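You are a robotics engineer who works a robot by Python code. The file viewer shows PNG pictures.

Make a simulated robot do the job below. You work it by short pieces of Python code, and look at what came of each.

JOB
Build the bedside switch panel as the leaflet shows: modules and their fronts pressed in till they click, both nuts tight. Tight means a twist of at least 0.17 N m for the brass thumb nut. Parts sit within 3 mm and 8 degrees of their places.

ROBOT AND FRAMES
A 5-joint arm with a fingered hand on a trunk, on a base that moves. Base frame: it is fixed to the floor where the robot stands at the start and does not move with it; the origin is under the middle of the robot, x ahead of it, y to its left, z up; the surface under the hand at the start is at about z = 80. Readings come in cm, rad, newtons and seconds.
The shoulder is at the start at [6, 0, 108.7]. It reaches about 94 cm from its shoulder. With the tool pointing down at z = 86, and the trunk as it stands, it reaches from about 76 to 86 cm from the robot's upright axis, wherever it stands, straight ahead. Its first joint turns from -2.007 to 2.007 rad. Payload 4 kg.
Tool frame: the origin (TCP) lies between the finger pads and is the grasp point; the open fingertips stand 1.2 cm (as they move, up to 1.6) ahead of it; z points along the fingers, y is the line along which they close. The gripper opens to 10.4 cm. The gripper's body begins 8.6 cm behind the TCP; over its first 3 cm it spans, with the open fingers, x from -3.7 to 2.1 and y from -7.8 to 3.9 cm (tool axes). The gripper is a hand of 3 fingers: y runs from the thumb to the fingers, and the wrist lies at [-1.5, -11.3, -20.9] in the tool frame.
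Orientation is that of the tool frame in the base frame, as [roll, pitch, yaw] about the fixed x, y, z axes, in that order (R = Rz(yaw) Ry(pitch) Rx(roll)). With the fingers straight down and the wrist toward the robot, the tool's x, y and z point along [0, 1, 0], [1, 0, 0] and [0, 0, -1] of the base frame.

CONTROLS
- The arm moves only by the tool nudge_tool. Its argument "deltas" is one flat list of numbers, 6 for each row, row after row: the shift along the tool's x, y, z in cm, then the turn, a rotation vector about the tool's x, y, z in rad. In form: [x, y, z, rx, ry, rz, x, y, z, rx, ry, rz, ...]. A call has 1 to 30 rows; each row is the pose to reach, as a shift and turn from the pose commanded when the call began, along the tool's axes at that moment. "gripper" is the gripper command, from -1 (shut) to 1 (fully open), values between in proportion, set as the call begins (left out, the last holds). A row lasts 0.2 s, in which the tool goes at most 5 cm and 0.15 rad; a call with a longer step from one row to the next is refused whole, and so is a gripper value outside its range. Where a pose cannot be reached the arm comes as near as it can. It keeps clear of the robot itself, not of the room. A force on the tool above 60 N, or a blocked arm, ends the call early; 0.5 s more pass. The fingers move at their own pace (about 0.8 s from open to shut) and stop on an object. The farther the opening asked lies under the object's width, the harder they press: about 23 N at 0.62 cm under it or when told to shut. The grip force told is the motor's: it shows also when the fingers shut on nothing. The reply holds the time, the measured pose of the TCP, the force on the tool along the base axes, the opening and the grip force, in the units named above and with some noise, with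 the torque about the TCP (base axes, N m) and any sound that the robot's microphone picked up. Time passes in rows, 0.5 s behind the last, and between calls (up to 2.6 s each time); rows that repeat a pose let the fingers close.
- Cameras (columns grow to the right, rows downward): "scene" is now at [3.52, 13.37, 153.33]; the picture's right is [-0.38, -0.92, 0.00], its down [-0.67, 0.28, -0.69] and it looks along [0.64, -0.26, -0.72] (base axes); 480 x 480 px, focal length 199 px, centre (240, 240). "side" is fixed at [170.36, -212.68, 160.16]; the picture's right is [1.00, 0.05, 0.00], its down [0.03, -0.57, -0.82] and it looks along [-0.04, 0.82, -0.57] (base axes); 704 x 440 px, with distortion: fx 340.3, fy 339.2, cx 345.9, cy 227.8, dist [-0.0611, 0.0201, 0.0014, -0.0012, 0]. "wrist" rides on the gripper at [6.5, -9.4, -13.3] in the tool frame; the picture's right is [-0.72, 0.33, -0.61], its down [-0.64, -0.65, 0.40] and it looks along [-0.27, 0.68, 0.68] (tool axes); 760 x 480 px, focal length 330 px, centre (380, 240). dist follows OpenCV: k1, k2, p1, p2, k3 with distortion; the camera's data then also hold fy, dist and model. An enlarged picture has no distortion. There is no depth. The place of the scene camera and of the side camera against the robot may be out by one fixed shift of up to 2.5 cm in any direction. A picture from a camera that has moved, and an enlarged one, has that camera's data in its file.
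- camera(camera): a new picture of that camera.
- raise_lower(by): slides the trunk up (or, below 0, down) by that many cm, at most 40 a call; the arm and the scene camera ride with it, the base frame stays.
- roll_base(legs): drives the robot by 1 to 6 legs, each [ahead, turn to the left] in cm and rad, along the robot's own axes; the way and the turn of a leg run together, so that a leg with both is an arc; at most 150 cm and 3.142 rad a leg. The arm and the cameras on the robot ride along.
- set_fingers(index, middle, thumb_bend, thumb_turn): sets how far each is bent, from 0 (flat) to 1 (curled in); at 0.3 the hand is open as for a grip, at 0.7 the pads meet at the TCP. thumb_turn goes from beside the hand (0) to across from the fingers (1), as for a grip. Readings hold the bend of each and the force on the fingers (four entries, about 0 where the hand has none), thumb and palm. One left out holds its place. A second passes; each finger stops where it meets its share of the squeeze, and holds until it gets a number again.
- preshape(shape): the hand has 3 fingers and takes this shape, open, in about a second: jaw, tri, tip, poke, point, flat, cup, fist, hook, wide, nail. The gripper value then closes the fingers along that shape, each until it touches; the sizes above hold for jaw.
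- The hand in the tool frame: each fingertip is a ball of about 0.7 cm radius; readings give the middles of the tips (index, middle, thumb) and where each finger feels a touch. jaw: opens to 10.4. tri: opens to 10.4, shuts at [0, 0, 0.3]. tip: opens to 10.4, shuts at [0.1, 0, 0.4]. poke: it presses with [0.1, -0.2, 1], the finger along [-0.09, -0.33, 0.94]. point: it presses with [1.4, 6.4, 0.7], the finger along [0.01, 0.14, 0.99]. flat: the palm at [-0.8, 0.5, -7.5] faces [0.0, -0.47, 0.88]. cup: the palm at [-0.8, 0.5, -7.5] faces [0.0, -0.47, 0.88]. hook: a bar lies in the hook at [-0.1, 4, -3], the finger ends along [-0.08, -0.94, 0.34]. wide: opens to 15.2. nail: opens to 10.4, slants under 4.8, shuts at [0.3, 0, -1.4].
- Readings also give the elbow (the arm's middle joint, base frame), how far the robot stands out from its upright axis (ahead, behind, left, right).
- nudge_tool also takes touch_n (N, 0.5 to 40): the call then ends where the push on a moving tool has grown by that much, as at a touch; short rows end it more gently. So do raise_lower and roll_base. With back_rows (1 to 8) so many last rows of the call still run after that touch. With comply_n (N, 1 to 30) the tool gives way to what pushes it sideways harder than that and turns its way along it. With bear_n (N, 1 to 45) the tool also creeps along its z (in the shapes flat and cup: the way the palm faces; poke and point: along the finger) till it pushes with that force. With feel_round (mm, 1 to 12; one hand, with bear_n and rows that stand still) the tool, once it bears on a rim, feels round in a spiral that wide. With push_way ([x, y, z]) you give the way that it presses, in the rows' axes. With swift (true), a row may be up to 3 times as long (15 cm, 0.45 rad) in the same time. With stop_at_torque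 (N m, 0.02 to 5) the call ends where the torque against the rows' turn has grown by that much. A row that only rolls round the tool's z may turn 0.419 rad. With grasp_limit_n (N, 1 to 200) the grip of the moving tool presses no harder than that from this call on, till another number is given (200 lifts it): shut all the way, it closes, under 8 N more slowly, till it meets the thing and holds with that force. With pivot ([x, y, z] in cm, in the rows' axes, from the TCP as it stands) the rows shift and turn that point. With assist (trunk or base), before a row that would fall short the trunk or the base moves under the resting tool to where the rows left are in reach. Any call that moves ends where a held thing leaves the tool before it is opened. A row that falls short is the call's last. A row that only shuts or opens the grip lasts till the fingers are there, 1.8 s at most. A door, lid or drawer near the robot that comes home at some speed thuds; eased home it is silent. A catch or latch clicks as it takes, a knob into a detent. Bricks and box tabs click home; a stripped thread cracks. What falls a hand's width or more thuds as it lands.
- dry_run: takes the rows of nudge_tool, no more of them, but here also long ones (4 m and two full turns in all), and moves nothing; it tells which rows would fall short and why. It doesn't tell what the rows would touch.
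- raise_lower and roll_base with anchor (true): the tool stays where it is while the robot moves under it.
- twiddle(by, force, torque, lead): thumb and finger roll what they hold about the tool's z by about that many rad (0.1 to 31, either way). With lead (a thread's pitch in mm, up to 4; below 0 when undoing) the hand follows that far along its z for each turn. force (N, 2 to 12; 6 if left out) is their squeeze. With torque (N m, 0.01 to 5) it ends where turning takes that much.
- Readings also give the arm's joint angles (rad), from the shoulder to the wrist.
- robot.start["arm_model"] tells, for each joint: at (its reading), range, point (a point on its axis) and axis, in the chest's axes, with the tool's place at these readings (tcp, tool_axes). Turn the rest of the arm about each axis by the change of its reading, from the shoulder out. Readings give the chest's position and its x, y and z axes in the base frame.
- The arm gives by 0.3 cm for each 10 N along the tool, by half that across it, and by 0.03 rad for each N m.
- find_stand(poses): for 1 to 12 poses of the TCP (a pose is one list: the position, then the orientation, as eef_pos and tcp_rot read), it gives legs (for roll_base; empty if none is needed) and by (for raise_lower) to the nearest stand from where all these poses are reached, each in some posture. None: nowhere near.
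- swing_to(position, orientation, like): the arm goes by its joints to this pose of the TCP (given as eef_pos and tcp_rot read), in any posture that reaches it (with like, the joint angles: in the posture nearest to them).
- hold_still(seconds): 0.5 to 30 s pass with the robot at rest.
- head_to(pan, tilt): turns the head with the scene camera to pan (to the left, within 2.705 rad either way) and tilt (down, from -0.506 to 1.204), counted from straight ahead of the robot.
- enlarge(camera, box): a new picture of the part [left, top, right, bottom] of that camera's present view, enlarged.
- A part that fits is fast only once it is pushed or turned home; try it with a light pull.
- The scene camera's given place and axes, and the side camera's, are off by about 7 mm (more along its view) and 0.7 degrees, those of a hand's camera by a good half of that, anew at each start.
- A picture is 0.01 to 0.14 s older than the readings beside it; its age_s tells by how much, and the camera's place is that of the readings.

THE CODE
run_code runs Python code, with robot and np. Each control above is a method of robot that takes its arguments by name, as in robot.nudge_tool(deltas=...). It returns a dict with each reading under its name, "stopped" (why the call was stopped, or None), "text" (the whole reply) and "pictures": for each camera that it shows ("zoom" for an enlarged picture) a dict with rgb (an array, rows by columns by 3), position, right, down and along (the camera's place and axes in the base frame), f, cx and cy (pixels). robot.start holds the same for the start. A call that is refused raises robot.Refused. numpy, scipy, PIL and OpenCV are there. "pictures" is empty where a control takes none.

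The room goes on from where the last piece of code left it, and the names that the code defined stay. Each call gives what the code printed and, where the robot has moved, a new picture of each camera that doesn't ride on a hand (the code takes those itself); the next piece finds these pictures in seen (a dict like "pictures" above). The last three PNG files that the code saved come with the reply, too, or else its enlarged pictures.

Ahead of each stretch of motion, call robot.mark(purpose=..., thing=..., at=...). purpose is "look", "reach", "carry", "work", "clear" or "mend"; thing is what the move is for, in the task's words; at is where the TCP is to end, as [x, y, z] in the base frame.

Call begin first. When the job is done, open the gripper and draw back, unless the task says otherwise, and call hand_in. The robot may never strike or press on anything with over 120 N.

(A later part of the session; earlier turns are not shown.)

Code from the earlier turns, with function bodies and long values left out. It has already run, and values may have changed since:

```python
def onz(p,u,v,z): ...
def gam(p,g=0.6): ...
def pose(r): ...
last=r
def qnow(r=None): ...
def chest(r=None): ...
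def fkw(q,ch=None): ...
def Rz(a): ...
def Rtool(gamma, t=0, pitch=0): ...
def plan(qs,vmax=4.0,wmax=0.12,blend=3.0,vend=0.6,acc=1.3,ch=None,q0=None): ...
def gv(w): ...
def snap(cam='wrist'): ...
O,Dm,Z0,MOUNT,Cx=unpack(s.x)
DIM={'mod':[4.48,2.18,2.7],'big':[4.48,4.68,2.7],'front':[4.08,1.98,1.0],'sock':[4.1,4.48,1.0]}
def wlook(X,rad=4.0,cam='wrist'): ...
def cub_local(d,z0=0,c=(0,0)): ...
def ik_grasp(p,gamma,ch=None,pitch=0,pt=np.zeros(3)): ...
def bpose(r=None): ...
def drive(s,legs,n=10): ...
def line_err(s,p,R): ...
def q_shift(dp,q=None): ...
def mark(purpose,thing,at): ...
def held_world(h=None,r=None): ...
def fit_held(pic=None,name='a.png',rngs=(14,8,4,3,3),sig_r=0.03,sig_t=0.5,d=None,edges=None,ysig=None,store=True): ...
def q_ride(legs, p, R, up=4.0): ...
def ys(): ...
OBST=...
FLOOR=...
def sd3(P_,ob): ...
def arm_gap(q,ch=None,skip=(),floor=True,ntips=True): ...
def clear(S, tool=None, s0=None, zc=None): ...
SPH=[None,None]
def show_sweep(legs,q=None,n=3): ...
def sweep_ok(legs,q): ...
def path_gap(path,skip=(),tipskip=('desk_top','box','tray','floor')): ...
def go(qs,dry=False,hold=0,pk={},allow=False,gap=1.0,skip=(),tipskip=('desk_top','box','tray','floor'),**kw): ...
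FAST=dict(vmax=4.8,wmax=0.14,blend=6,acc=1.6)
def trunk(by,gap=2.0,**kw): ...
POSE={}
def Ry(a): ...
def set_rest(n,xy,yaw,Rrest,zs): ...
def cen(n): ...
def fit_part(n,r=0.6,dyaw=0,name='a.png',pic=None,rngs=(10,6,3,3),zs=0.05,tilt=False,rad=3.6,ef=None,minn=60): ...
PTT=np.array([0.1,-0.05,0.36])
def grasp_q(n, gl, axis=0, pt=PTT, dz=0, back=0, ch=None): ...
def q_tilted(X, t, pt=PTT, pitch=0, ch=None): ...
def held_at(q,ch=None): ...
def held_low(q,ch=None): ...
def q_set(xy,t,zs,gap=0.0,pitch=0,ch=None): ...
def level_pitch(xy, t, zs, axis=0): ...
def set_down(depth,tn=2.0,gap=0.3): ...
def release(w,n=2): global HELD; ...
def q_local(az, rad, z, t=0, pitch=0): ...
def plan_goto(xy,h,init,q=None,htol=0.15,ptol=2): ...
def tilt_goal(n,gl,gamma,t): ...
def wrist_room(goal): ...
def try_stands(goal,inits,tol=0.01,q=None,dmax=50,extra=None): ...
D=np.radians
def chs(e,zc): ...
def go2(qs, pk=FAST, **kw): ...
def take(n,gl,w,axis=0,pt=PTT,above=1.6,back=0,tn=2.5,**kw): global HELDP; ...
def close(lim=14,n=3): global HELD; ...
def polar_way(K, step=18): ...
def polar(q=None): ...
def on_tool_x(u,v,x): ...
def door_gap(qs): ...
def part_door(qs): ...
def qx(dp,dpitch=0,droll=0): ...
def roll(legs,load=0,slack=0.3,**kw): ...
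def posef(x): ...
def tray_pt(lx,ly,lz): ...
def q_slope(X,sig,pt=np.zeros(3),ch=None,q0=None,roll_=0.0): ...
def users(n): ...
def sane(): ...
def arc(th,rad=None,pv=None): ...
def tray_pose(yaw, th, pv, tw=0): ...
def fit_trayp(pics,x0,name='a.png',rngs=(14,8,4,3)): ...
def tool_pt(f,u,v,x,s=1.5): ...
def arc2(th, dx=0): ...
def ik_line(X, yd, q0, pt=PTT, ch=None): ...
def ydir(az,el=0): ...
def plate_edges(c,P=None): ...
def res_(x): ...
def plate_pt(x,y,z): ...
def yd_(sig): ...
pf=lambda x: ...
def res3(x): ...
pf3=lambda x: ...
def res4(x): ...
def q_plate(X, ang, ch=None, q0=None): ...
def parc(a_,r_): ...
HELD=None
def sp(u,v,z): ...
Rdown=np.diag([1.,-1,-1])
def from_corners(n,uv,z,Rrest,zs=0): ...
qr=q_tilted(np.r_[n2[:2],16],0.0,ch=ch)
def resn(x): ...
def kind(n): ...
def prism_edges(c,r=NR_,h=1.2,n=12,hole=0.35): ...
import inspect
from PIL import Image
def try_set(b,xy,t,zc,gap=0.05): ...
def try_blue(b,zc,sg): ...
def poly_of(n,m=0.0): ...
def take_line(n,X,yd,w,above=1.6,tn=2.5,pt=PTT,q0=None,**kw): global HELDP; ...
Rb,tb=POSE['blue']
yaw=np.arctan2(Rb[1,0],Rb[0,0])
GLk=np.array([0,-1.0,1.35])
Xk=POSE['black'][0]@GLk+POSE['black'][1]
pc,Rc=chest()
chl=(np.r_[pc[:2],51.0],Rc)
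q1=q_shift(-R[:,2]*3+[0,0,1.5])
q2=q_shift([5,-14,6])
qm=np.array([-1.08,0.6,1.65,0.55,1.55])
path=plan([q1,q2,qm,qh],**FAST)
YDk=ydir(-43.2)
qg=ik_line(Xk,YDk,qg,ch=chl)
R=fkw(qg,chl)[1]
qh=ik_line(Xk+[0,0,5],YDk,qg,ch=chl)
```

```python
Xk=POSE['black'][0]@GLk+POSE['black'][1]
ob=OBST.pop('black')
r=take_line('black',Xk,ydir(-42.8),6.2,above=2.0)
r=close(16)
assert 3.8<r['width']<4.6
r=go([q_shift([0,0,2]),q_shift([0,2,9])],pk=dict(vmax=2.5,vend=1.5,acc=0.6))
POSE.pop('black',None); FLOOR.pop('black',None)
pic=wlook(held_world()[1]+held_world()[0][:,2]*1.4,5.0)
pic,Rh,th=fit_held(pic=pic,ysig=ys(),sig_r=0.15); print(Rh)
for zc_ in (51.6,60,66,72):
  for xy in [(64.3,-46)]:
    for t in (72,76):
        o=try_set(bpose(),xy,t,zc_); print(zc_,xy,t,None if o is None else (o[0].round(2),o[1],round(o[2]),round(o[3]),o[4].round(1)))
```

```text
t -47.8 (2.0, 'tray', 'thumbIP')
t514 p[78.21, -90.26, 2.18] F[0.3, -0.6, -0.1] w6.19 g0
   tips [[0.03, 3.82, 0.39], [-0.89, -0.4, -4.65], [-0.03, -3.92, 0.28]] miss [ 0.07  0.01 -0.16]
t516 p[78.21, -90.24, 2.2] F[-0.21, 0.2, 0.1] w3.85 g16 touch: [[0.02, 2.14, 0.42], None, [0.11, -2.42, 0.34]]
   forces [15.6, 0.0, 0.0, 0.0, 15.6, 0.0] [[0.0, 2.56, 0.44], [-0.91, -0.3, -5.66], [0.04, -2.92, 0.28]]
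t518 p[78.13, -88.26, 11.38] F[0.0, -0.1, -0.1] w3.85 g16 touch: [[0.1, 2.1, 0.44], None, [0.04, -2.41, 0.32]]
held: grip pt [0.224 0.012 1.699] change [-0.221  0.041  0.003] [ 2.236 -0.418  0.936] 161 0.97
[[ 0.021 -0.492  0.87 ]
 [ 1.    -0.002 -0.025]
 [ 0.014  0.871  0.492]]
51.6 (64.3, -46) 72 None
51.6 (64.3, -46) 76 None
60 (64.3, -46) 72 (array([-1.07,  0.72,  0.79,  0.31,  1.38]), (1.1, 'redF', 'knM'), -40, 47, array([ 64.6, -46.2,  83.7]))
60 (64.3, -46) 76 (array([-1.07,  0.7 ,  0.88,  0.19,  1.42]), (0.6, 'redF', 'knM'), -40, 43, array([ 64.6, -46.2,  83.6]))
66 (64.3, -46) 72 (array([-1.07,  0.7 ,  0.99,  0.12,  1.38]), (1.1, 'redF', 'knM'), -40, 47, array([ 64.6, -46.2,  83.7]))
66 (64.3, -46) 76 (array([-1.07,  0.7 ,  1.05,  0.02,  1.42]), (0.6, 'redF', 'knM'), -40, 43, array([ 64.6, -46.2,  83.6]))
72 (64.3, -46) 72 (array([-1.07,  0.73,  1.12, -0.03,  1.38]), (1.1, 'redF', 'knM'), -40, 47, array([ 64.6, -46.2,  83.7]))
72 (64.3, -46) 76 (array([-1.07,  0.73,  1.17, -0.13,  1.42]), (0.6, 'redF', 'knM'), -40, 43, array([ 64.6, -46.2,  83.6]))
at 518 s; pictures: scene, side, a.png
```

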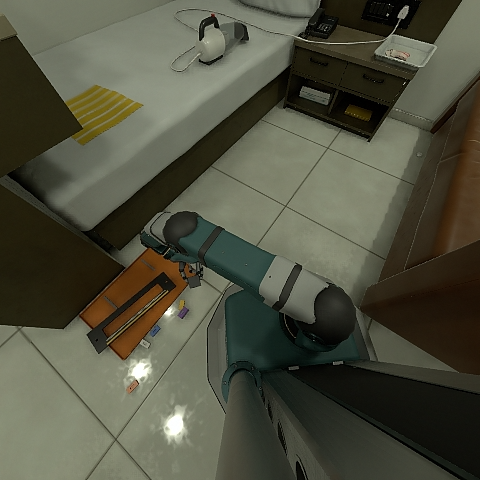

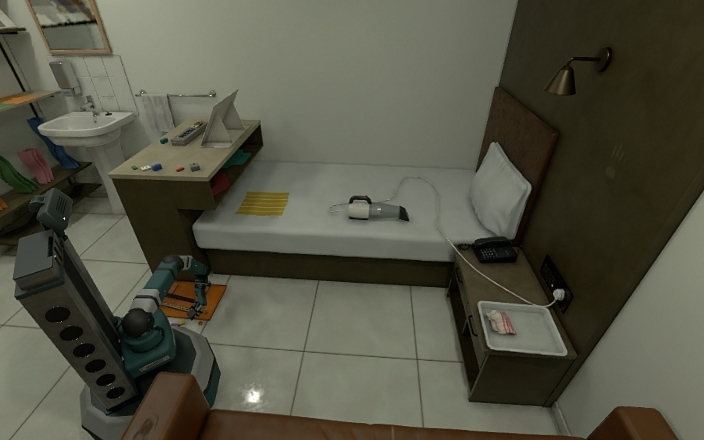

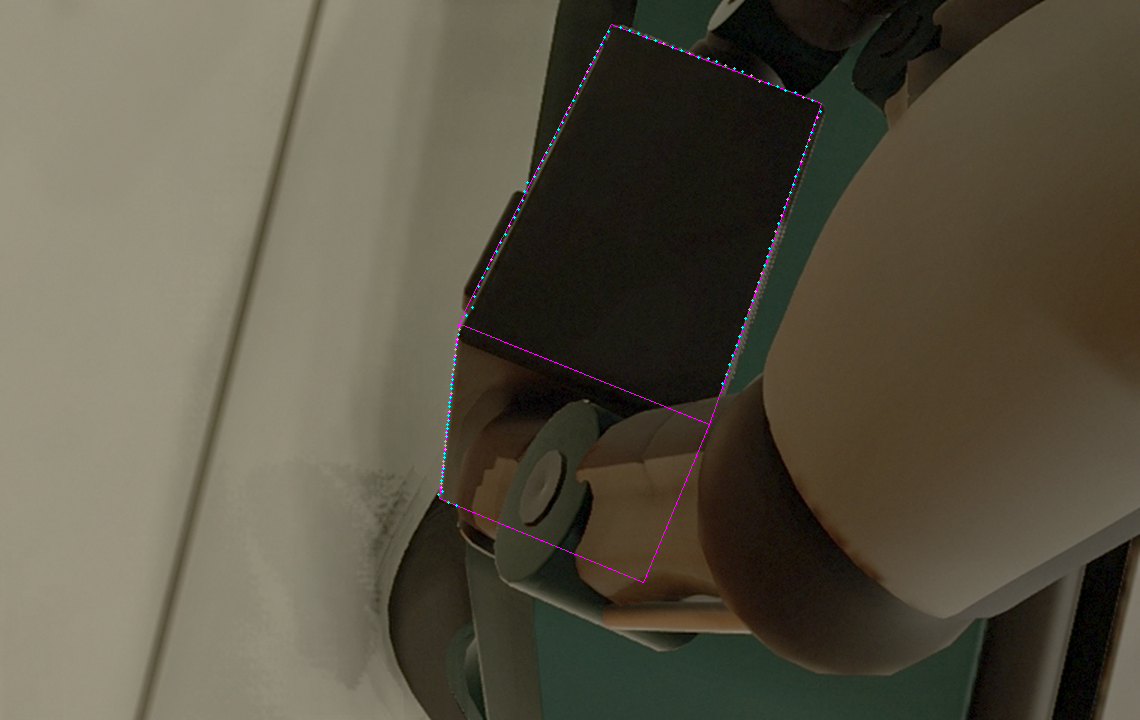

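```python
mark('mend','black module',[64.4,-46.2,83.6])
r=trunk(12)
qs=q_set(np.array([64.2,-46.0]),D(75),80,gap=0.1); qa=q_shift([0.3,-0.8,4.0],qs); qb=q_shift([3.5,-15,6.0],qs)
qm=np.array([-1.05,0.55,1.65,0.6,1.7])
Wp=[qm,qb,qa,qs]; pkk=dict(FAST,vend=0.2,blend=4); path=plan(Wp,**pkk); print(len(path),path_gap(path), held_low(qs), fkw(qs)[0])
def held_gap(q,skip=(),ch=None):
    R,t=held_at(q,ch); C=cub_local(DIM[kind(HELD['n'])])@R.T+t; C=np.vstack([C]+[(C[i]+C[j])/2 for i in range(8) for j in range(i)])
    return min((round(float(sd3(C,ob).min()),1),k) for k,ob in OBST.items() if k not in skip)
for q in path[::2]+[path[-1]]: print(q.round(2),fkw(q)[0].round(1),arm_gap(q),held_gap(q),held_gap(q,('desk_top',)))
```

```text
t520 p[78.09, -88.23, 23.25] F[0.1, 0.3, -1.3] w3.85 g16 touch: [[-0.01, 2.04, 0.34], None, [-0.01, -2.47, 0.3]]
25 (0.8, 'redF', 'knM') 80.09999999999995 [ 64.51  -46.215  83.641]
[-0.95  1.37  1.14  1.6   2.06] [ 77.8 -87.6  24.1] (12.7, 'own base', 'index') (20.2, 'purple') (20.2, 'purple')
[-0.97  1.17  1.3   1.42  2.  ] [ 76.5 -84.2  28.6] (15.3, 'desk_shelf', 'wrist') (23.9, 'tray') (23.9, 'tray')
[-0.99  0.96  1.44  1.23  1.93] [ 74.8 -80.2  33.9] (12.8, 'desk_shelf', 'wrist') (26.2, 'desk_body') (26.2, 'desk_body')
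[-1.01  0.79  1.53  1.04  1.86] [ 73.2 -76.2  39.2] (10.8, 'desk_shelf', 'cam') (22.1, 'desk_body') (22.1, 'desk_body')
[-1.03  0.66  1.6   0.84  1.78] [ 71.6 -72.2  44.6] (9.2, 'desk_shelf', 'cam') (18.2, 'desk_body') (18.2, 'desk_body')
[-1.05  0.55  1.65  0.64  1.71] [ 70.  -68.3  50.2] (9.8, 'desk_shelf', 'cam') (14.6, 'desk_body') (14.6, 'desk_body')
[-1.05  0.4   1.71  0.48  1.64] [ 69.3 -66.2  58.8] (9.8, 'desk_shelf', 'knI') (9.6, 'desk_shelf') (9.6, 'desk_shelf')
[-1.05  0.27  1.73  0.34  1.57] [ 68.9 -64.7  68.2] (8.1, 'desk_shelf', 'index') (7.8, 'desk_shelf') (7.8, 'desk_shelf')
[-1.05  0.19  1.7   0.21  1.5 ] [ 68.5 -63.2  77.5] (6.2, 'desk_shelf', 'index') (5.5, 'desk_shelf') (5.5, 'desk_shelf')
[-1.05  0.17  1.61  0.07  1.43] [ 68.1 -61.6  86.8] (7.9, 'desk_top', 'index') (6.1, 'desk_top') (7.8, 'desk_shelf')
[-1.06  0.42  1.27  0.1   1.41] [ 66.2 -53.4  88.5] (6.8, 'desk_top', 'knM') (5.0, 'desk_top') (5.0, 'redF')
[-1.07  0.68  0.94  0.16  1.41] [ 64.7 -46.6  85.6] (2.7, 'redF', 'knM') (2.0, 'desk_top') (2.2, 'blue')
[-1.07  0.69  0.97  0.12  1.41] [ 64.5 -46.2  83.6] (0.8, 'redF', 'knM') (0.1, 'desk_top') (1.8, 'blue')
[-1.07  0.69  0.97  0.12  1.41] [ 64.5 -46.2  83.6] (0.8, 'redF', 'knM') (0.1, 'desk_top') (1.8, 'blue')
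at 520 s; pictures: scene, side
```

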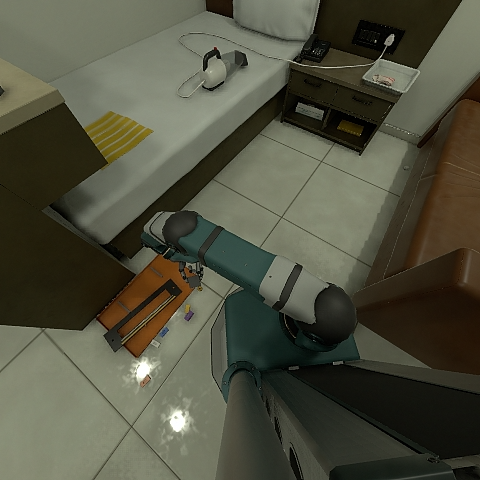

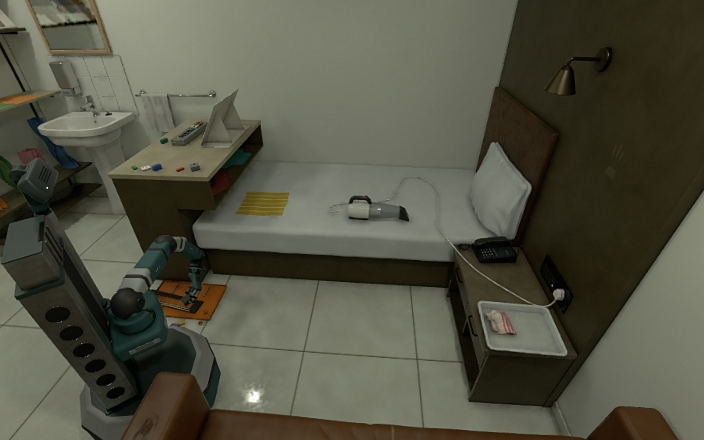

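```python
r=go(Wp,pk=pkk,gap=0.6,hold=1)
print(held_low(qnow()))
pic=wlook(held_world()[1]+held_world()[0][:,2]*1.4,6.0)
pic,Rh,th=fit_held(pic=pic,ysig=ys(),sig_r=0.15); print(held_low(qnow()),np.degrees(np.arccos(held_world()[0][2,2])))
p=wlook(np.array([64.5,-46.5,82]),9,'side'); Image.fromarray(p['rgb']).save('b.png')
```

```text
t525 p[64.48, -46.31, 83.78] F[-0.3, 0.3, 0.2] w3.78 g16 touch: [[-0.02, 2.19, 0.44], None, [0.12, -2.4, 0.29]]
80.23143064606433
held: grip pt [ 0.314 -0.094  1.562] change [ 0.091 -0.106 -0.137] [-1.262 -0.168  0.212] 163 1.0
80.34922466568469 44.60831250445156
at 525 s; pictures: scene, side, a.png, b.png
```

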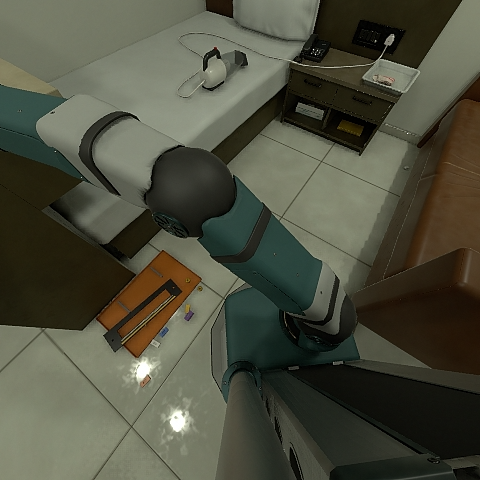

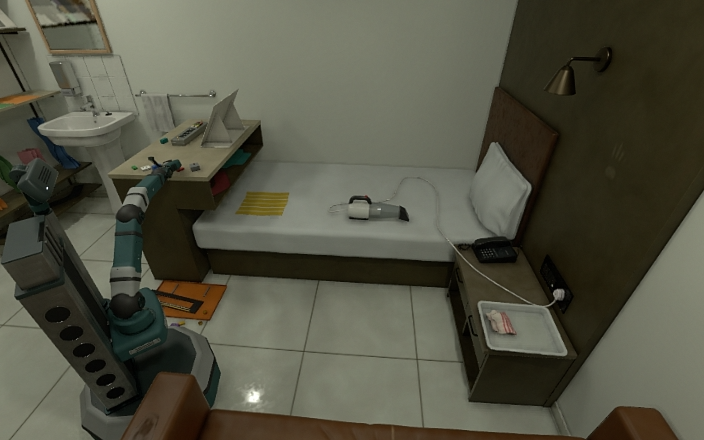

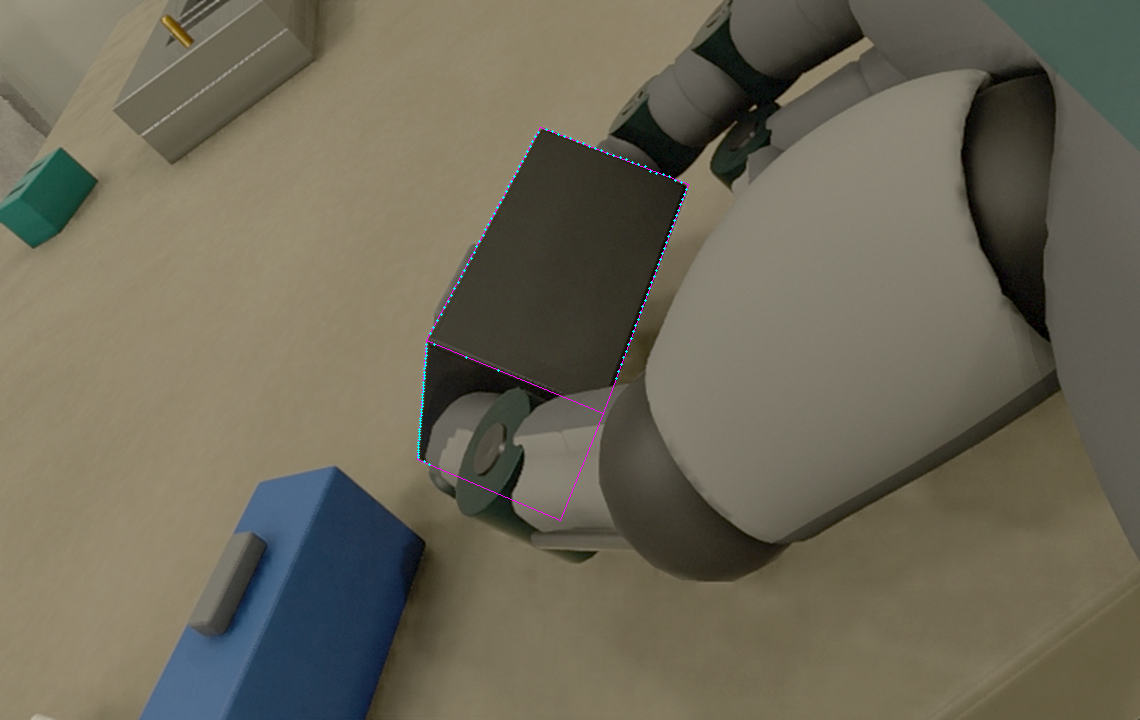

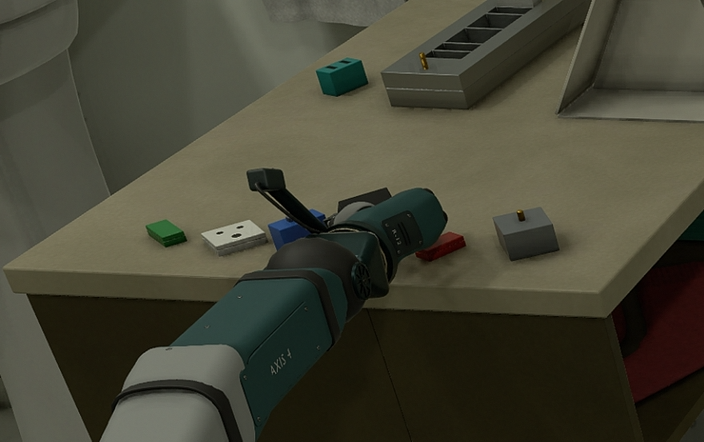

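```python
r=set_down(0.33,tn=1.5,gap=0.2)
Rw,tw=held_world()
r=release(6.6); print(r.get('heard'))
yaw=np.arctan2(Rw[1,0],Rw[0,0]); C=cub_local(DIM['big'])@Rw.T+tw; piv=C[np.argsort(C[:,2])[:2]].mean(0); dv=(tw-piv)[:2]; dv/=np.linalg.norm(dv)
POSE['black']=(Rz(yaw),np.r_[piv[:2]+dv*2.34,80.0]); print(POSE['black'][1],np.degrees(yaw))
p=wlook(cen('black'),7); Image.fromarray(p['rgb']).save('b.png')
p=fit_part('black',r=1.2,dyaw=9,rad=4.4)
```

```text
t526 p[64.56, -46.33, 83.43] F[0.0, 0.2, -1.4] w3.78 g16 touch: [[0.02, 2.15, 0.36], None, [0.06, -2.35, 0.35]]
t527 p[64.56, -46.33, 83.45] F[-0.17, 0.03, -0.11] w6.94 g0
None
[ 65.028 -46.863  80.   ] 47.55198154841245
black centre [ 64.566 -46.988  81.43 ] moved [-0.462 -0.125  0.03 ] turn [10.8] x axis az 58.3 103 0.97
at 527 s; pictures: scene, side, b.png, a.png
```

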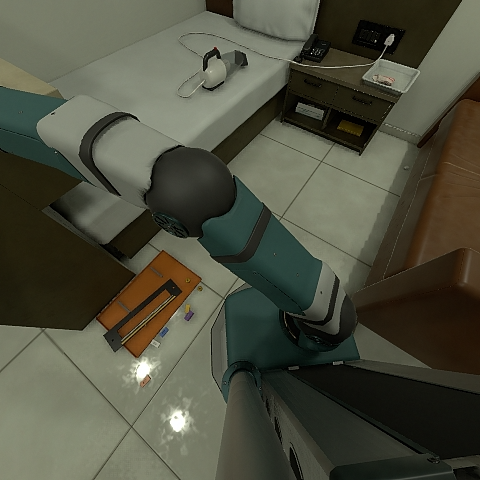

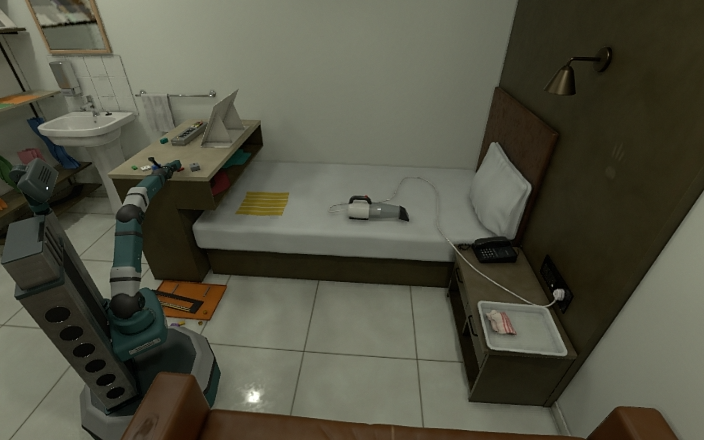

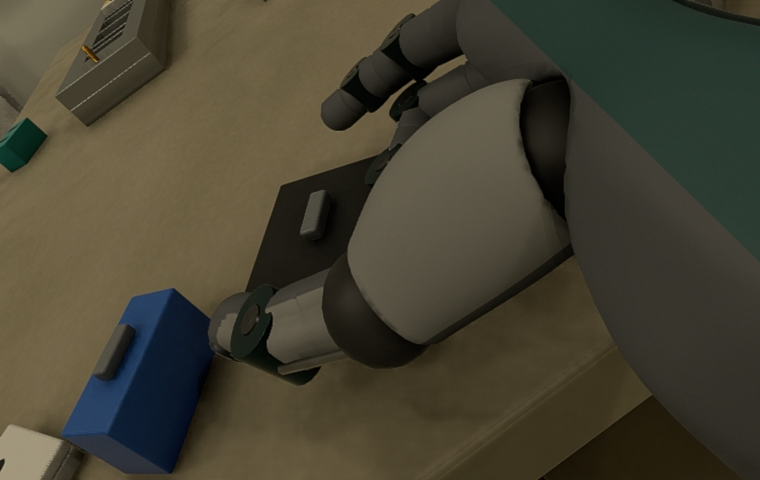

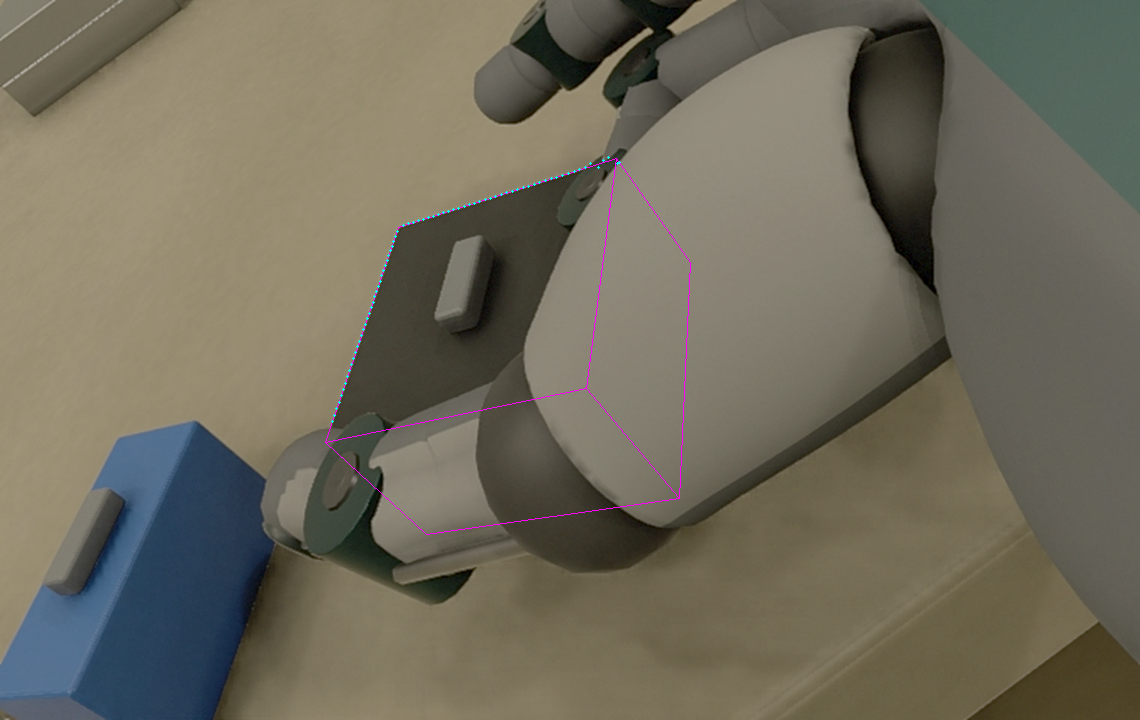

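```python
OBST['black']=(poly_of('black'),80,83.3)
p1=wlook(np.array([42,-88,0.5]),17,'scene'); Image.fromarray(p1['rgb']).resize((960,960)).save('a.png')
p2=wlook(np.array([42,-88,0.5]),17,'side'); Image.fromarray(p2['rgb']).resize((1408,880)).save('b.png')
print(Cx['D'], POSE.get('whiteF'),POSE.get('blueF'))
```

```text
[ 0.429 -0.346  1.616 -0.005 -0.006  0.001] (array([[-0.122,  0.993,  0.   ],
       [ 0.993,  0.122,  0.   ],
       [ 0.   ,  0.   , -1.   ]]), array([ 47.079, -84.927,   1.   ])) (array([[ 0.999, -0.035,  0.   ],
       [-0.035, -0.999,  0.   ],
       [ 0.   ,  0.   , -1.   ]]), array([ 52.794, -84.76 ,   1.   ]))
at 527 s; pictures: a.png, b.png
```

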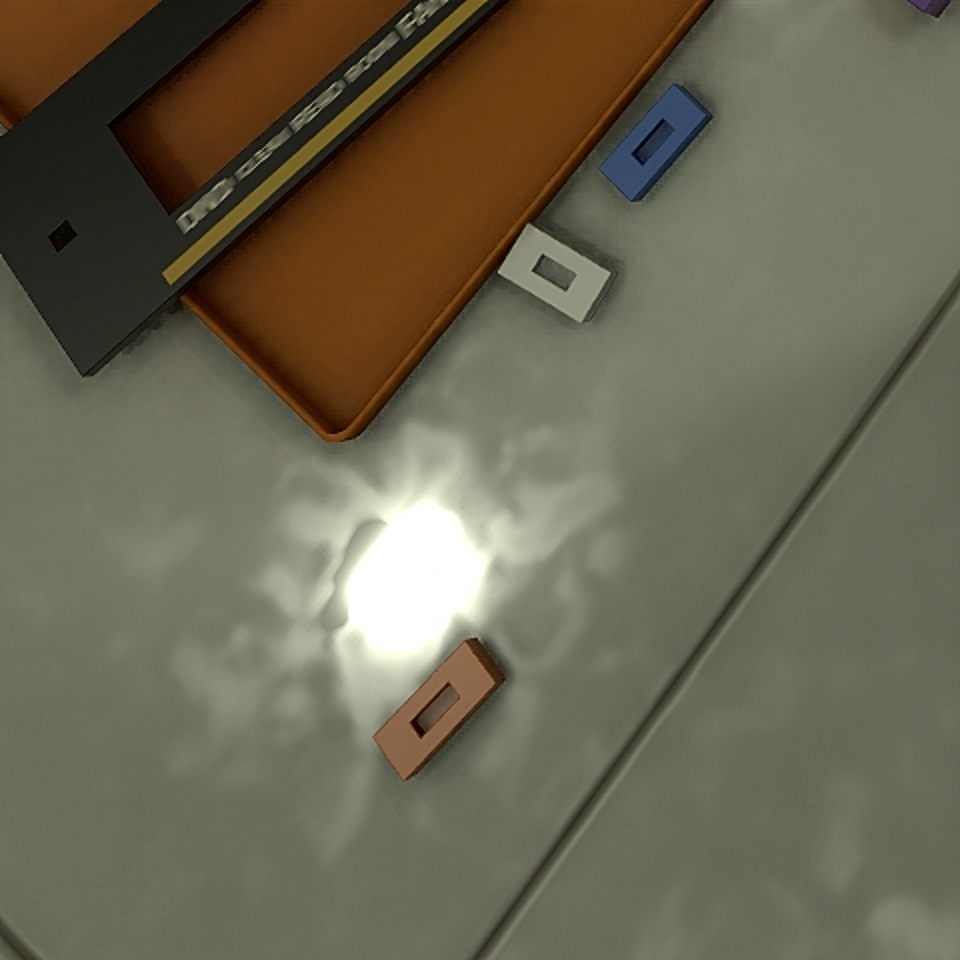

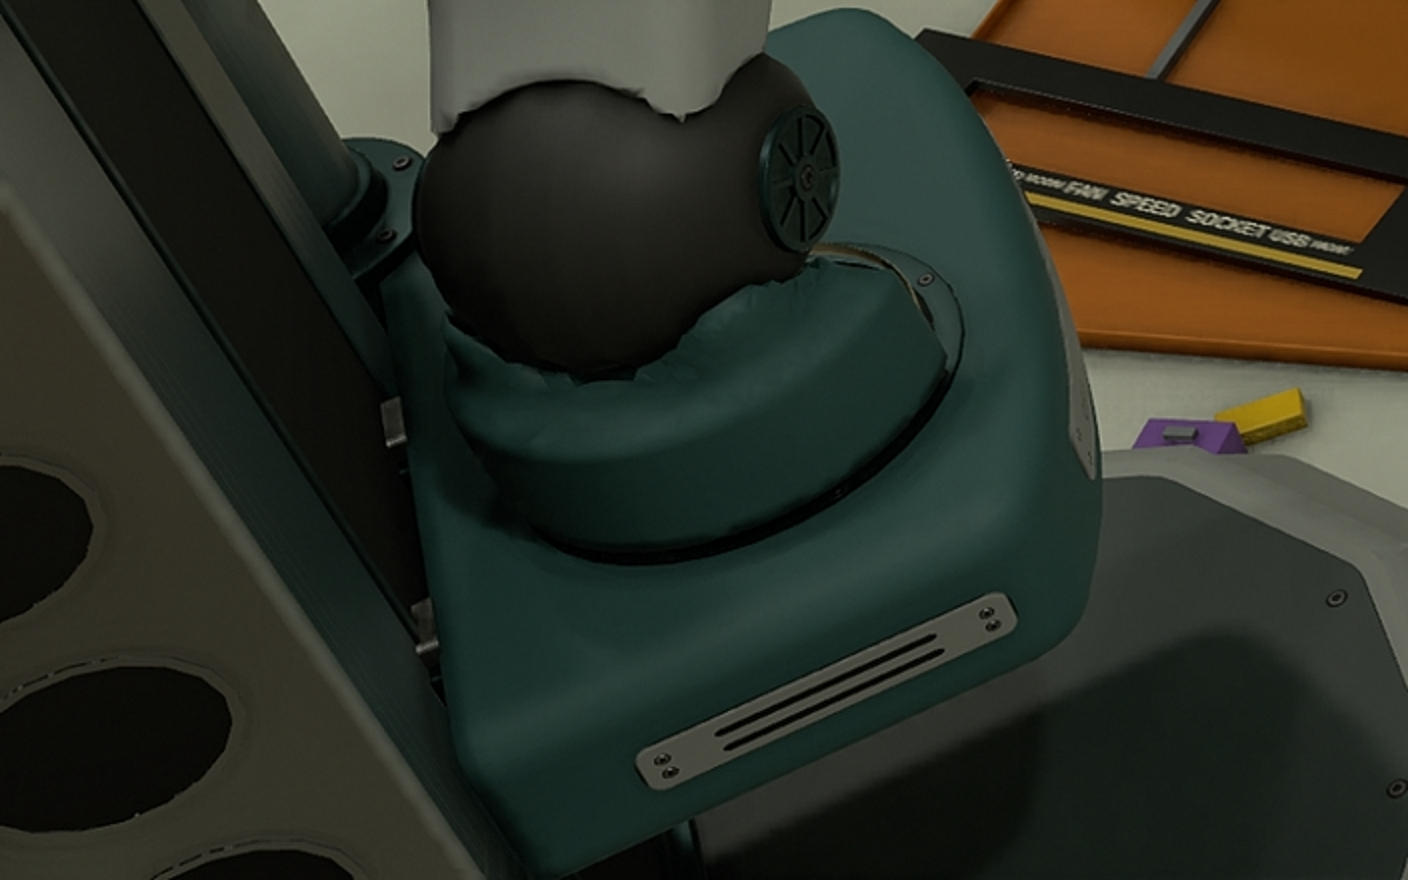

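```python
sc=p1['rgb'].shape[0]/960
def quad(p,uv,z,sc=1):
    P_=np.array([onz(p,u*sc,v*sc,z) for u,v in uv]); e1=(P_[1]-P_[0]+P_[2]-P_[3])/2; e2=(P_[3]-P_[0]+P_[2]-P_[1])/2
    print('centre',P_.mean(0).round(2),'e1 %.2f az %.1f'%(np.linalg.norm(e1),np.degrees(np.arctan2(e1[1],e1[0]))),'e2 %.2f az %.1f'%(np.linalg.norm(e2),np.degrees(np.arctan2(e2[1],e2[0])))); return P_.mean(0),e1,e2
o_=quad(p1,[(374,737),(468,640),(500,683),(406,780)],1.0,sc)
w_=quad(p1,[(585,321),(498,270),(527,224),(612,273)],1.0,sc)
b_=quad(p1,[(600,167),(677,85),(711,117),(634,200)],1.0,sc)
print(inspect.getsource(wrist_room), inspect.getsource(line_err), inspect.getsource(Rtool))
```

```text
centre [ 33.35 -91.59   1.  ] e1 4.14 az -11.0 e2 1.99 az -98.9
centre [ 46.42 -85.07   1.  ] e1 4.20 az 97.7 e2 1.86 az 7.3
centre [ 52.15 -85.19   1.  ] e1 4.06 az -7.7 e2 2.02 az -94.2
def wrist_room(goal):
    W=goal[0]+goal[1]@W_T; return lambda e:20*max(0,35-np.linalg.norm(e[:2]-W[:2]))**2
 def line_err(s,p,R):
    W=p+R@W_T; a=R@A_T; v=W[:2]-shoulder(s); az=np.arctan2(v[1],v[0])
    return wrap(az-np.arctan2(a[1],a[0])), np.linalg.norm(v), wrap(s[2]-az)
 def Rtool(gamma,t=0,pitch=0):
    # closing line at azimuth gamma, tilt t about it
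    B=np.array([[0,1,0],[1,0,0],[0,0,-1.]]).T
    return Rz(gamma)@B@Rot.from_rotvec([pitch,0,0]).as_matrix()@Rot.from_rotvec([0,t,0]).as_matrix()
at 527 s; pictures: none, as the robot has not moved
```

```python
set_rest('orangeF',(33.9,-91.5),D(170),Rdown,0); print(POSE['orangeF'])
GLo=[-1.3,0,0.22]; R,t=POSE['orangeF']; print(R@np.array(GLo)+t)
goal=tilt_goal('orangeF',GLo,D(80),D(40))
legs=try_stands(goal,[[[0,2.5],[8,0]],[[5,2.4]]],tol=0.02)
qr=q_ride(legs,*goal,up=5); print(qr.round(2),sweep_ok(legs,qr)); show_sweep(legs,qr,5)
print(polar(),polar(qr))
```

```text
(array([[-0.985,  0.174,  0.   ],
       [ 0.174,  0.985,  0.   ],
       [ 0.   ,  0.   , -1.   ]]), array([ 33.9, -91.5,   1. ]))
[ 35.18  -91.726   0.78 ]
legs [[2316.41, -38507.8827], [13785098.33, -13104.7317]] cost 14868204 viol -173.445 end [1771.5  368.6] -2957146 [(74.7, 1784.4, 58)]
legs [[-0.0, 0.7936]] cost 22 viol -4.317 end [  77.6 -131.6] 84 [(25.9, 36.4, -62)]
Traceback (most recent call last):
  File "code224", line 5, in <module>
    qr=q_ride(legs,*goal,up=5); print(qr.round(2),sweep_ok(legs,qr)); show_sweep(legs,qr,5)
  File "code45", line 45, in q_ride
    e=drive(bpose(),legs)[-1]; ch=(np.r_[e[:2],chest()[0][2]],Rz(e[2])); q,er,ep=ik_pose(p+[0,0,up],R,ch=ch); return q
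      ~~~~~^^^^^^^^^^^^^^
  File "code26", line 16, in drive
    for a,t in legs:
               ^^^^
TypeError: 'NoneType' object is not iterable
at 527 s; pictures: none, as the robot has not moved
```

```python
def stand_report(legs,n,gl,gam,zc=None):
    e=drive(bpose(),legs)[-1]; ch=(np.r_[e[:2],zc or chest()[0][2]],Rz(e[2])); R,t=POSE[n]; X=R@np.array(gl,float)+t
    try: q,err=ik_grasp(X,D(gam),ch=ch,pt=PTT)
    except Exception as ex: print(legs,'fail'); return
    Rq=fkw(q,ch)[1]; print(legs,e[:2].round(1),round(np.degrees(e[2])),q.round(2),'err %.3f'%err,'t %.1f'%np.degrees(np.arctan2(Rq[2,0],-Rq[2,2])),arm_gap(q,ch,ntips=False)); return q,ch
for legs in ([[0,2.5],[8,0]],[[0,2.6],[8,0]],[[0,2.6],[6,0]],[[0,2.7],[8,0]],[[0,2.65],[10,0]]): o=stand_report(legs,'orangeF',GLo,80)
legs=[[0,2.65],[7.5,0]]; q,ch=stand_report(legs,'orangeF',GLo,80)
qr=ik_grasp(POSE['orangeF'][0]@np.array(GLo)+POSE['orangeF'][1]+[0,0,7],D(80),ch=ch,pt=PTT)[0]; show_sweep(legs,qr,6); print(polar(),polar(qr))
S=drive(bpose(),legs,20)[1:]; SPH[1]=None; print(clear(S,qr,bpose()).reshape(-1,len(S)).min(1).round(1))
```

```text
[[0, 2.5], [8, 0]] [  69.6 -131.8] 182 [ 1.07  1.8   1.48 -1.06  0.95] err 0.000 t 40.1 (0.9, 'own base', 'wrist')
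[[0, 2.6], [8, 0]] [  69.7 -132.6] 187 [ 1.18  1.79  1.45 -1.01  0.93] err 0.000 t 39.0 (1.8, 'own base', 'f3')
[[0, 2.6], [6, 0]] [  71.7 -132.4] 187 [ 1.15  1.82  1.41 -1.03  0.99] err 0.000 t 42.5 (1.5, 'own base', 'f2')
[[0, 2.7], [8, 0]] [  69.8 -133.4] 193 [ 1.29  1.79  1.42 -0.96  0.92] err 0.000 t 38.2 (2.3, 'floor', 'knM')
[[0, 2.65], [10, 0]] [  67.8 -133.4] 190 [ 1.27  1.77  1.47 -0.95  0.87] err 0.000 t 35.3 (1.9, 'own base', 'f3')
[[0, 2.65], [7.5, 0]] [  70.2 -132.9] 190 [ 1.23  1.8   1.43 -0.99  0.94] err 0.000 t 39.4 (2.0, 'own base', 'f2')
  base   77.6 -131.6   39  tool  127.7 -151.5 (-3.8, 'sofa', 'knM')
  base   77.6 -131.6   64  tool  131.4 -128.2 (2.3, 'own base', 'wrist')
  base   77.6 -131.6   89  tool  124.8 -105.5 (2.3, 'own base', 'wrist')
  base   77.6 -131.6  114  tool  109.1  -87.9 (2.3, 'own base', 'wrist')
  base   77.6 -131.6  140  tool   87.4  -78.6 (2.3, 'own base', 'wrist')
  base   77.6 -131.6  165  tool   63.8  -79.5 (2.3, 'own base', 'wrist')
  base   77.6 -131.6  190  tool   42.9  -90.4 (2.3, 'own base', 'wrist')
  base   76.4 -131.8  190  tool   41.6  -90.6 (2.3, 'own base', 'wrist')
  base   75.1 -132.0  190  tool   40.4  -90.8 (2.3, 'own base', 'wrist')
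  base   73.9 -132.3  190  tool   39.2  -91.1 (2.3, 'own base', 'wrist')
  base   72.7 -132.5  190  tool   37.9  -91.3 (2.3, 'own base', 'wrist')
  base   71.5 -132.7  190  tool   36.7  -91.5 (2.3, 'own base', 'wrist')
  base   70.2 -132.9  190  tool   35.5  -91.7 (2.3, 'own base', 'wrist')
[np.float64(63.92764504758824), np.float64(83.69445119786238), np.float64(83.47414139590137), np.float64(75.08532334257806)] [np.float64(-65.78290318142307), np.float64(51.351970709512976), np.float64(7.780000000000413), np.float64(39.37743141247874)]
[ 40.9  41.9  -0.1 158.   57.8  51.2   7.1   3.2]
at 527 s; pictures: none, as the robot has not moved
```

```python
mark('mend','orange front',[35.2,-91.7,1.2])
q1=q_shift([0.5,-1,3]); W=[q1]+polar_way([polar(q1),[58,68,88,70],[20,60,62,55],[-44,57,17,42]])
path=plan(W,**FAST); print(len(path),path_gap(path))
r=go2(W,gripper=gv(3.3),gap=0.8)
print(sweep_ok(legs,qnow()))
r=roll(legs)
q,ch=stand_report([],'orangeF',GLo,80)
qh=grasp_q('orangeF',GLo,1,dz=4); r=go([qh],pk=dict(FAST,vmax=4))
p=fit_part('orangeF',r=1.6,dyaw=7.5,minn=40)
```

```text
34 (1.3, 'black', 'thumb')
t532 p[117.76, -80.83, 58.1] F[0.4, -0.5, -0.3] w3.39 g0
t536 p[138.49, -133.52, 17.24] F[0.0, 0.4, 0.2] w3.39 g0
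True
t543 p[17.2, -102.76, 17.24] F[-0.3, -0.5, -0.2] w3.39 g0
base [  70.16 -133.03] -169.3 planned [  70.24 -132.92] 190.4 read [70.02, -132.8, -2.955]
[] [  70.2 -133. ] -169 [ 1.23  1.79  1.43 -0.98  0.93] err 0.000 t 39.2 (2.1, 'own base', 'f2')
t545 p[35.46, -91.68, 5.1] F[0.3, 0.9, -0.1] w3.39 g0
orangeF centre [ 34.147 -91.586   0.504] moved [ 0.247 -0.086  0.004] turn [0.3] x axis az 170.3 90 0.92
at 545 s; pictures: scene, side, a.png
```

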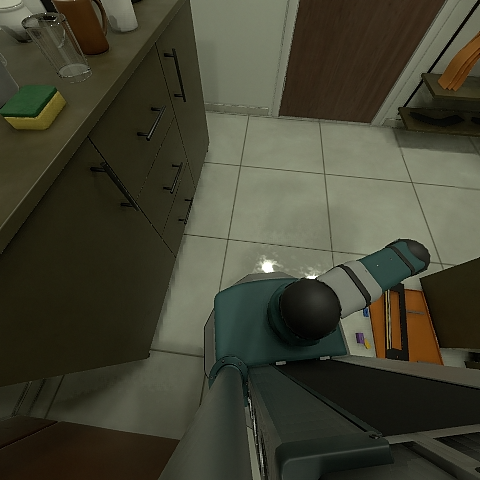

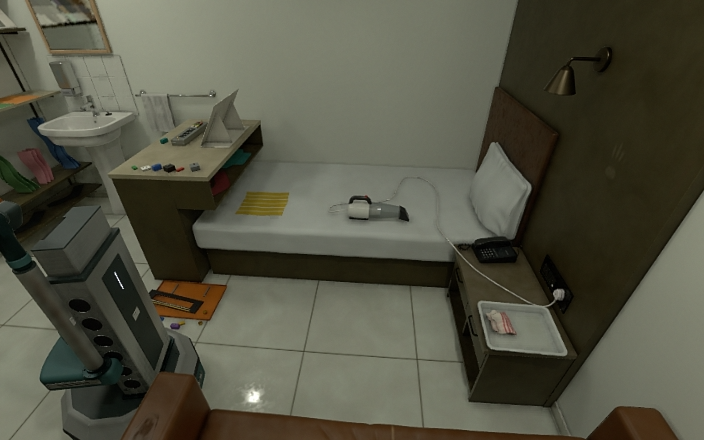

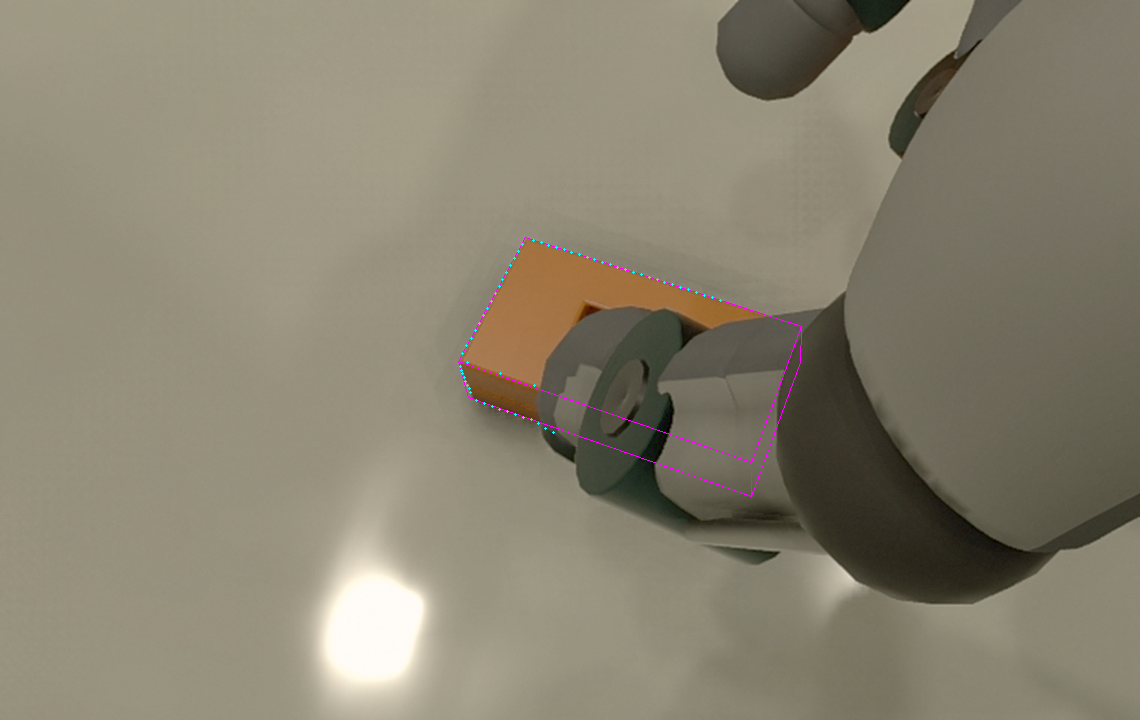

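```python
r=take('orangeF',GLo,3.0,axis=1)
r=close(14); assert 1.4<r['width']<2.1
r=go([q_shift([-0.3,0.3,1.5]),q_shift([-1.5,1.5,7])],pk=dict(vmax=2.0,vend=1,acc=0.5))
POSE.pop('orangeF',None); FLOOR.pop('orangeF',None)
pic,Rh,th=fit_held(ysig=ys(),sig_r=0.15)
print(Rh,th,FLOOR)
zc=chest()[0][2]
for b in [(-12,-80,100),(-18,-75,100),(-25,-70,100),(-15,-95,120),(-20,-90,110),(0,-105,130)]:
    for xy in [(38.5,-36),(38.5,-28)]:
        o=try_set(np.array([b[0],b[1],D(b[2])]),xy,-78,zc)
        print(b,xy,None if o is None else (o[0].round(2),o[1],round(o[2])+180,round(o[3]),o[4].round(1)))
```

```text
tilt 38.3 (2.2, 'own base', 'f3')
t548 p[35.66, -91.84, 1.23] F[0.3, -0.3, -0.2] w3.04 g0 touch: [None, None, [-0.46, -2.59, 1.21]] stopped: stopped in row 8: the force on the tool changed by as much as was asked; the commanded pose now lies on the ro
   tips [[0.04, 2.06, 0.39], [-0.9, -0.44, -4.72], [-0.02, -2.33, 0.27]] miss [-0.07 -0.03  0.23]
t549 p[35.66, -91.84, 1.23] F[0.05, -0.21, 0.55] w1.62 g6 touch: [[0.04, 0.89, 0.37], None, [0.03, -0.98, 0.27]]
   forces [6.5, 0.1, 0.0, 0.1, 6.5, 0.0] [[-0.01, 1.42, 0.39], [-0.98, -0.33, -5.15], [-0.02, -1.59, 0.27]]
t551 p[34.33, -90.33, 8.17] F[-0.3, 0.4, 0.4] w1.43 g6 touch: [[-0.02, 0.99, 0.35], None, [0.09, -1.01, 0.33]]
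held: grip pt [ 0.845 -0.054  1.514] change [ 0.039 -0.004 -0.049] [ 3.95  -0.782 -0.182] 122 0.99
[[ 0.776  0.003 -0.631]
 [-0.046  0.998 -0.052]
 [ 0.629  0.069  0.774]] [ 1.161 -0.028  1.126] {'knob': (229, -156), 'whiteF': (46.5, -88), 'purple': (65, -89.5)}
(-12, -80, 100) (38.5, -36) (array([ 1.05,  0.07,  1.82, -0.15, -1.44]), (1.7, 'desk_top', 'knI'), 359, 63, array([ 38.2, -36. ,  83.3]))
(-12, -80, 100) (38.5, -28) (array([ 0.96,  0.21,  1.64, -0.12, -1.44]), (1.7, 'desk_top', 'knI'), 4, 63, array([ 38.2, -28. ,  83.3]))
(-18, -75, 100) (38.5, -36) (array([ 1.17,  0.13,  1.75, -0.14, -1.44]), (1.7, 'desk_top', 'knI'), 352, 63, array([ 38.2, -35.9,  83.3]))
(-18, -75, 100) (38.5, -28) (array([ 1.07,  0.26,  1.58, -0.1 , -1.44]), (1.7, 'desk_top', 'knI'), 357, 63, array([ 38.2, -28. ,  83.3]))
(-25, -70, 100) (38.5, -36) (array([ 1.28,  0.25,  1.6 , -0.11, -1.44]), (1.7, 'desk_top', 'knI'), 345, 63, array([ 38.2, -35.9,  83.3]))
(-25, -70, 100) (38.5, -28) (array([ 1.19,  0.36,  1.45, -0.07, -1.44]), (1.7, 'desk_top', 'knI'), 351, 63, array([ 38.2, -27.9,  83.3]))
(-15, -95, 120) (38.5, -36) (array([ 1.29,  0.49,  1.25, -0.  , -1.44]), (1.7, 'desk_top', 'knI'), 5, 63, array([ 38.2, -36. ,  83.3]))
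(-15, -95, 120) (38.5, -28) (array([ 1.22,  0.71,  0.89,  0.14, -1.44]), (1.7, 'desk_top', 'knI'), 9, 63, array([ 38.2, -28. ,  83.3]))
(-20, -90, 110) (38.5, -36) (array([ 1.2 ,  0.47,  1.28, -0.01, -1.44]), (1.7, 'desk_top', 'knI'), 0, 63, array([ 38.2, -36. ,  83.3]))
(-20, -90, 110) (38.5, -28) (array([ 1.13,  0.67,  0.97,  0.11, -1.44]), (1.7, 'desk_top', 'knI'), 4, 63, array([ 38.2, -28. ,  83.3]))
(0, -105, 130) (38.5, -36) (array([ 1.23,  0.46,  1.3 , -0.02, -1.44]), (-0.3, 'desk_top', 'cam'), 18, 63, array([ 38.2, -36.1,  83.3]))
(0, -105, 130) (38.5, -28) (array([ 1.19,  0.72,  0.88,  0.14, -1.44]), (-0.8, 'desk_top', 'cam'), 21, 63, array([ 38.2, -28.1,  83.3]))
at 551 s; pictures: scene, side, a.png
```

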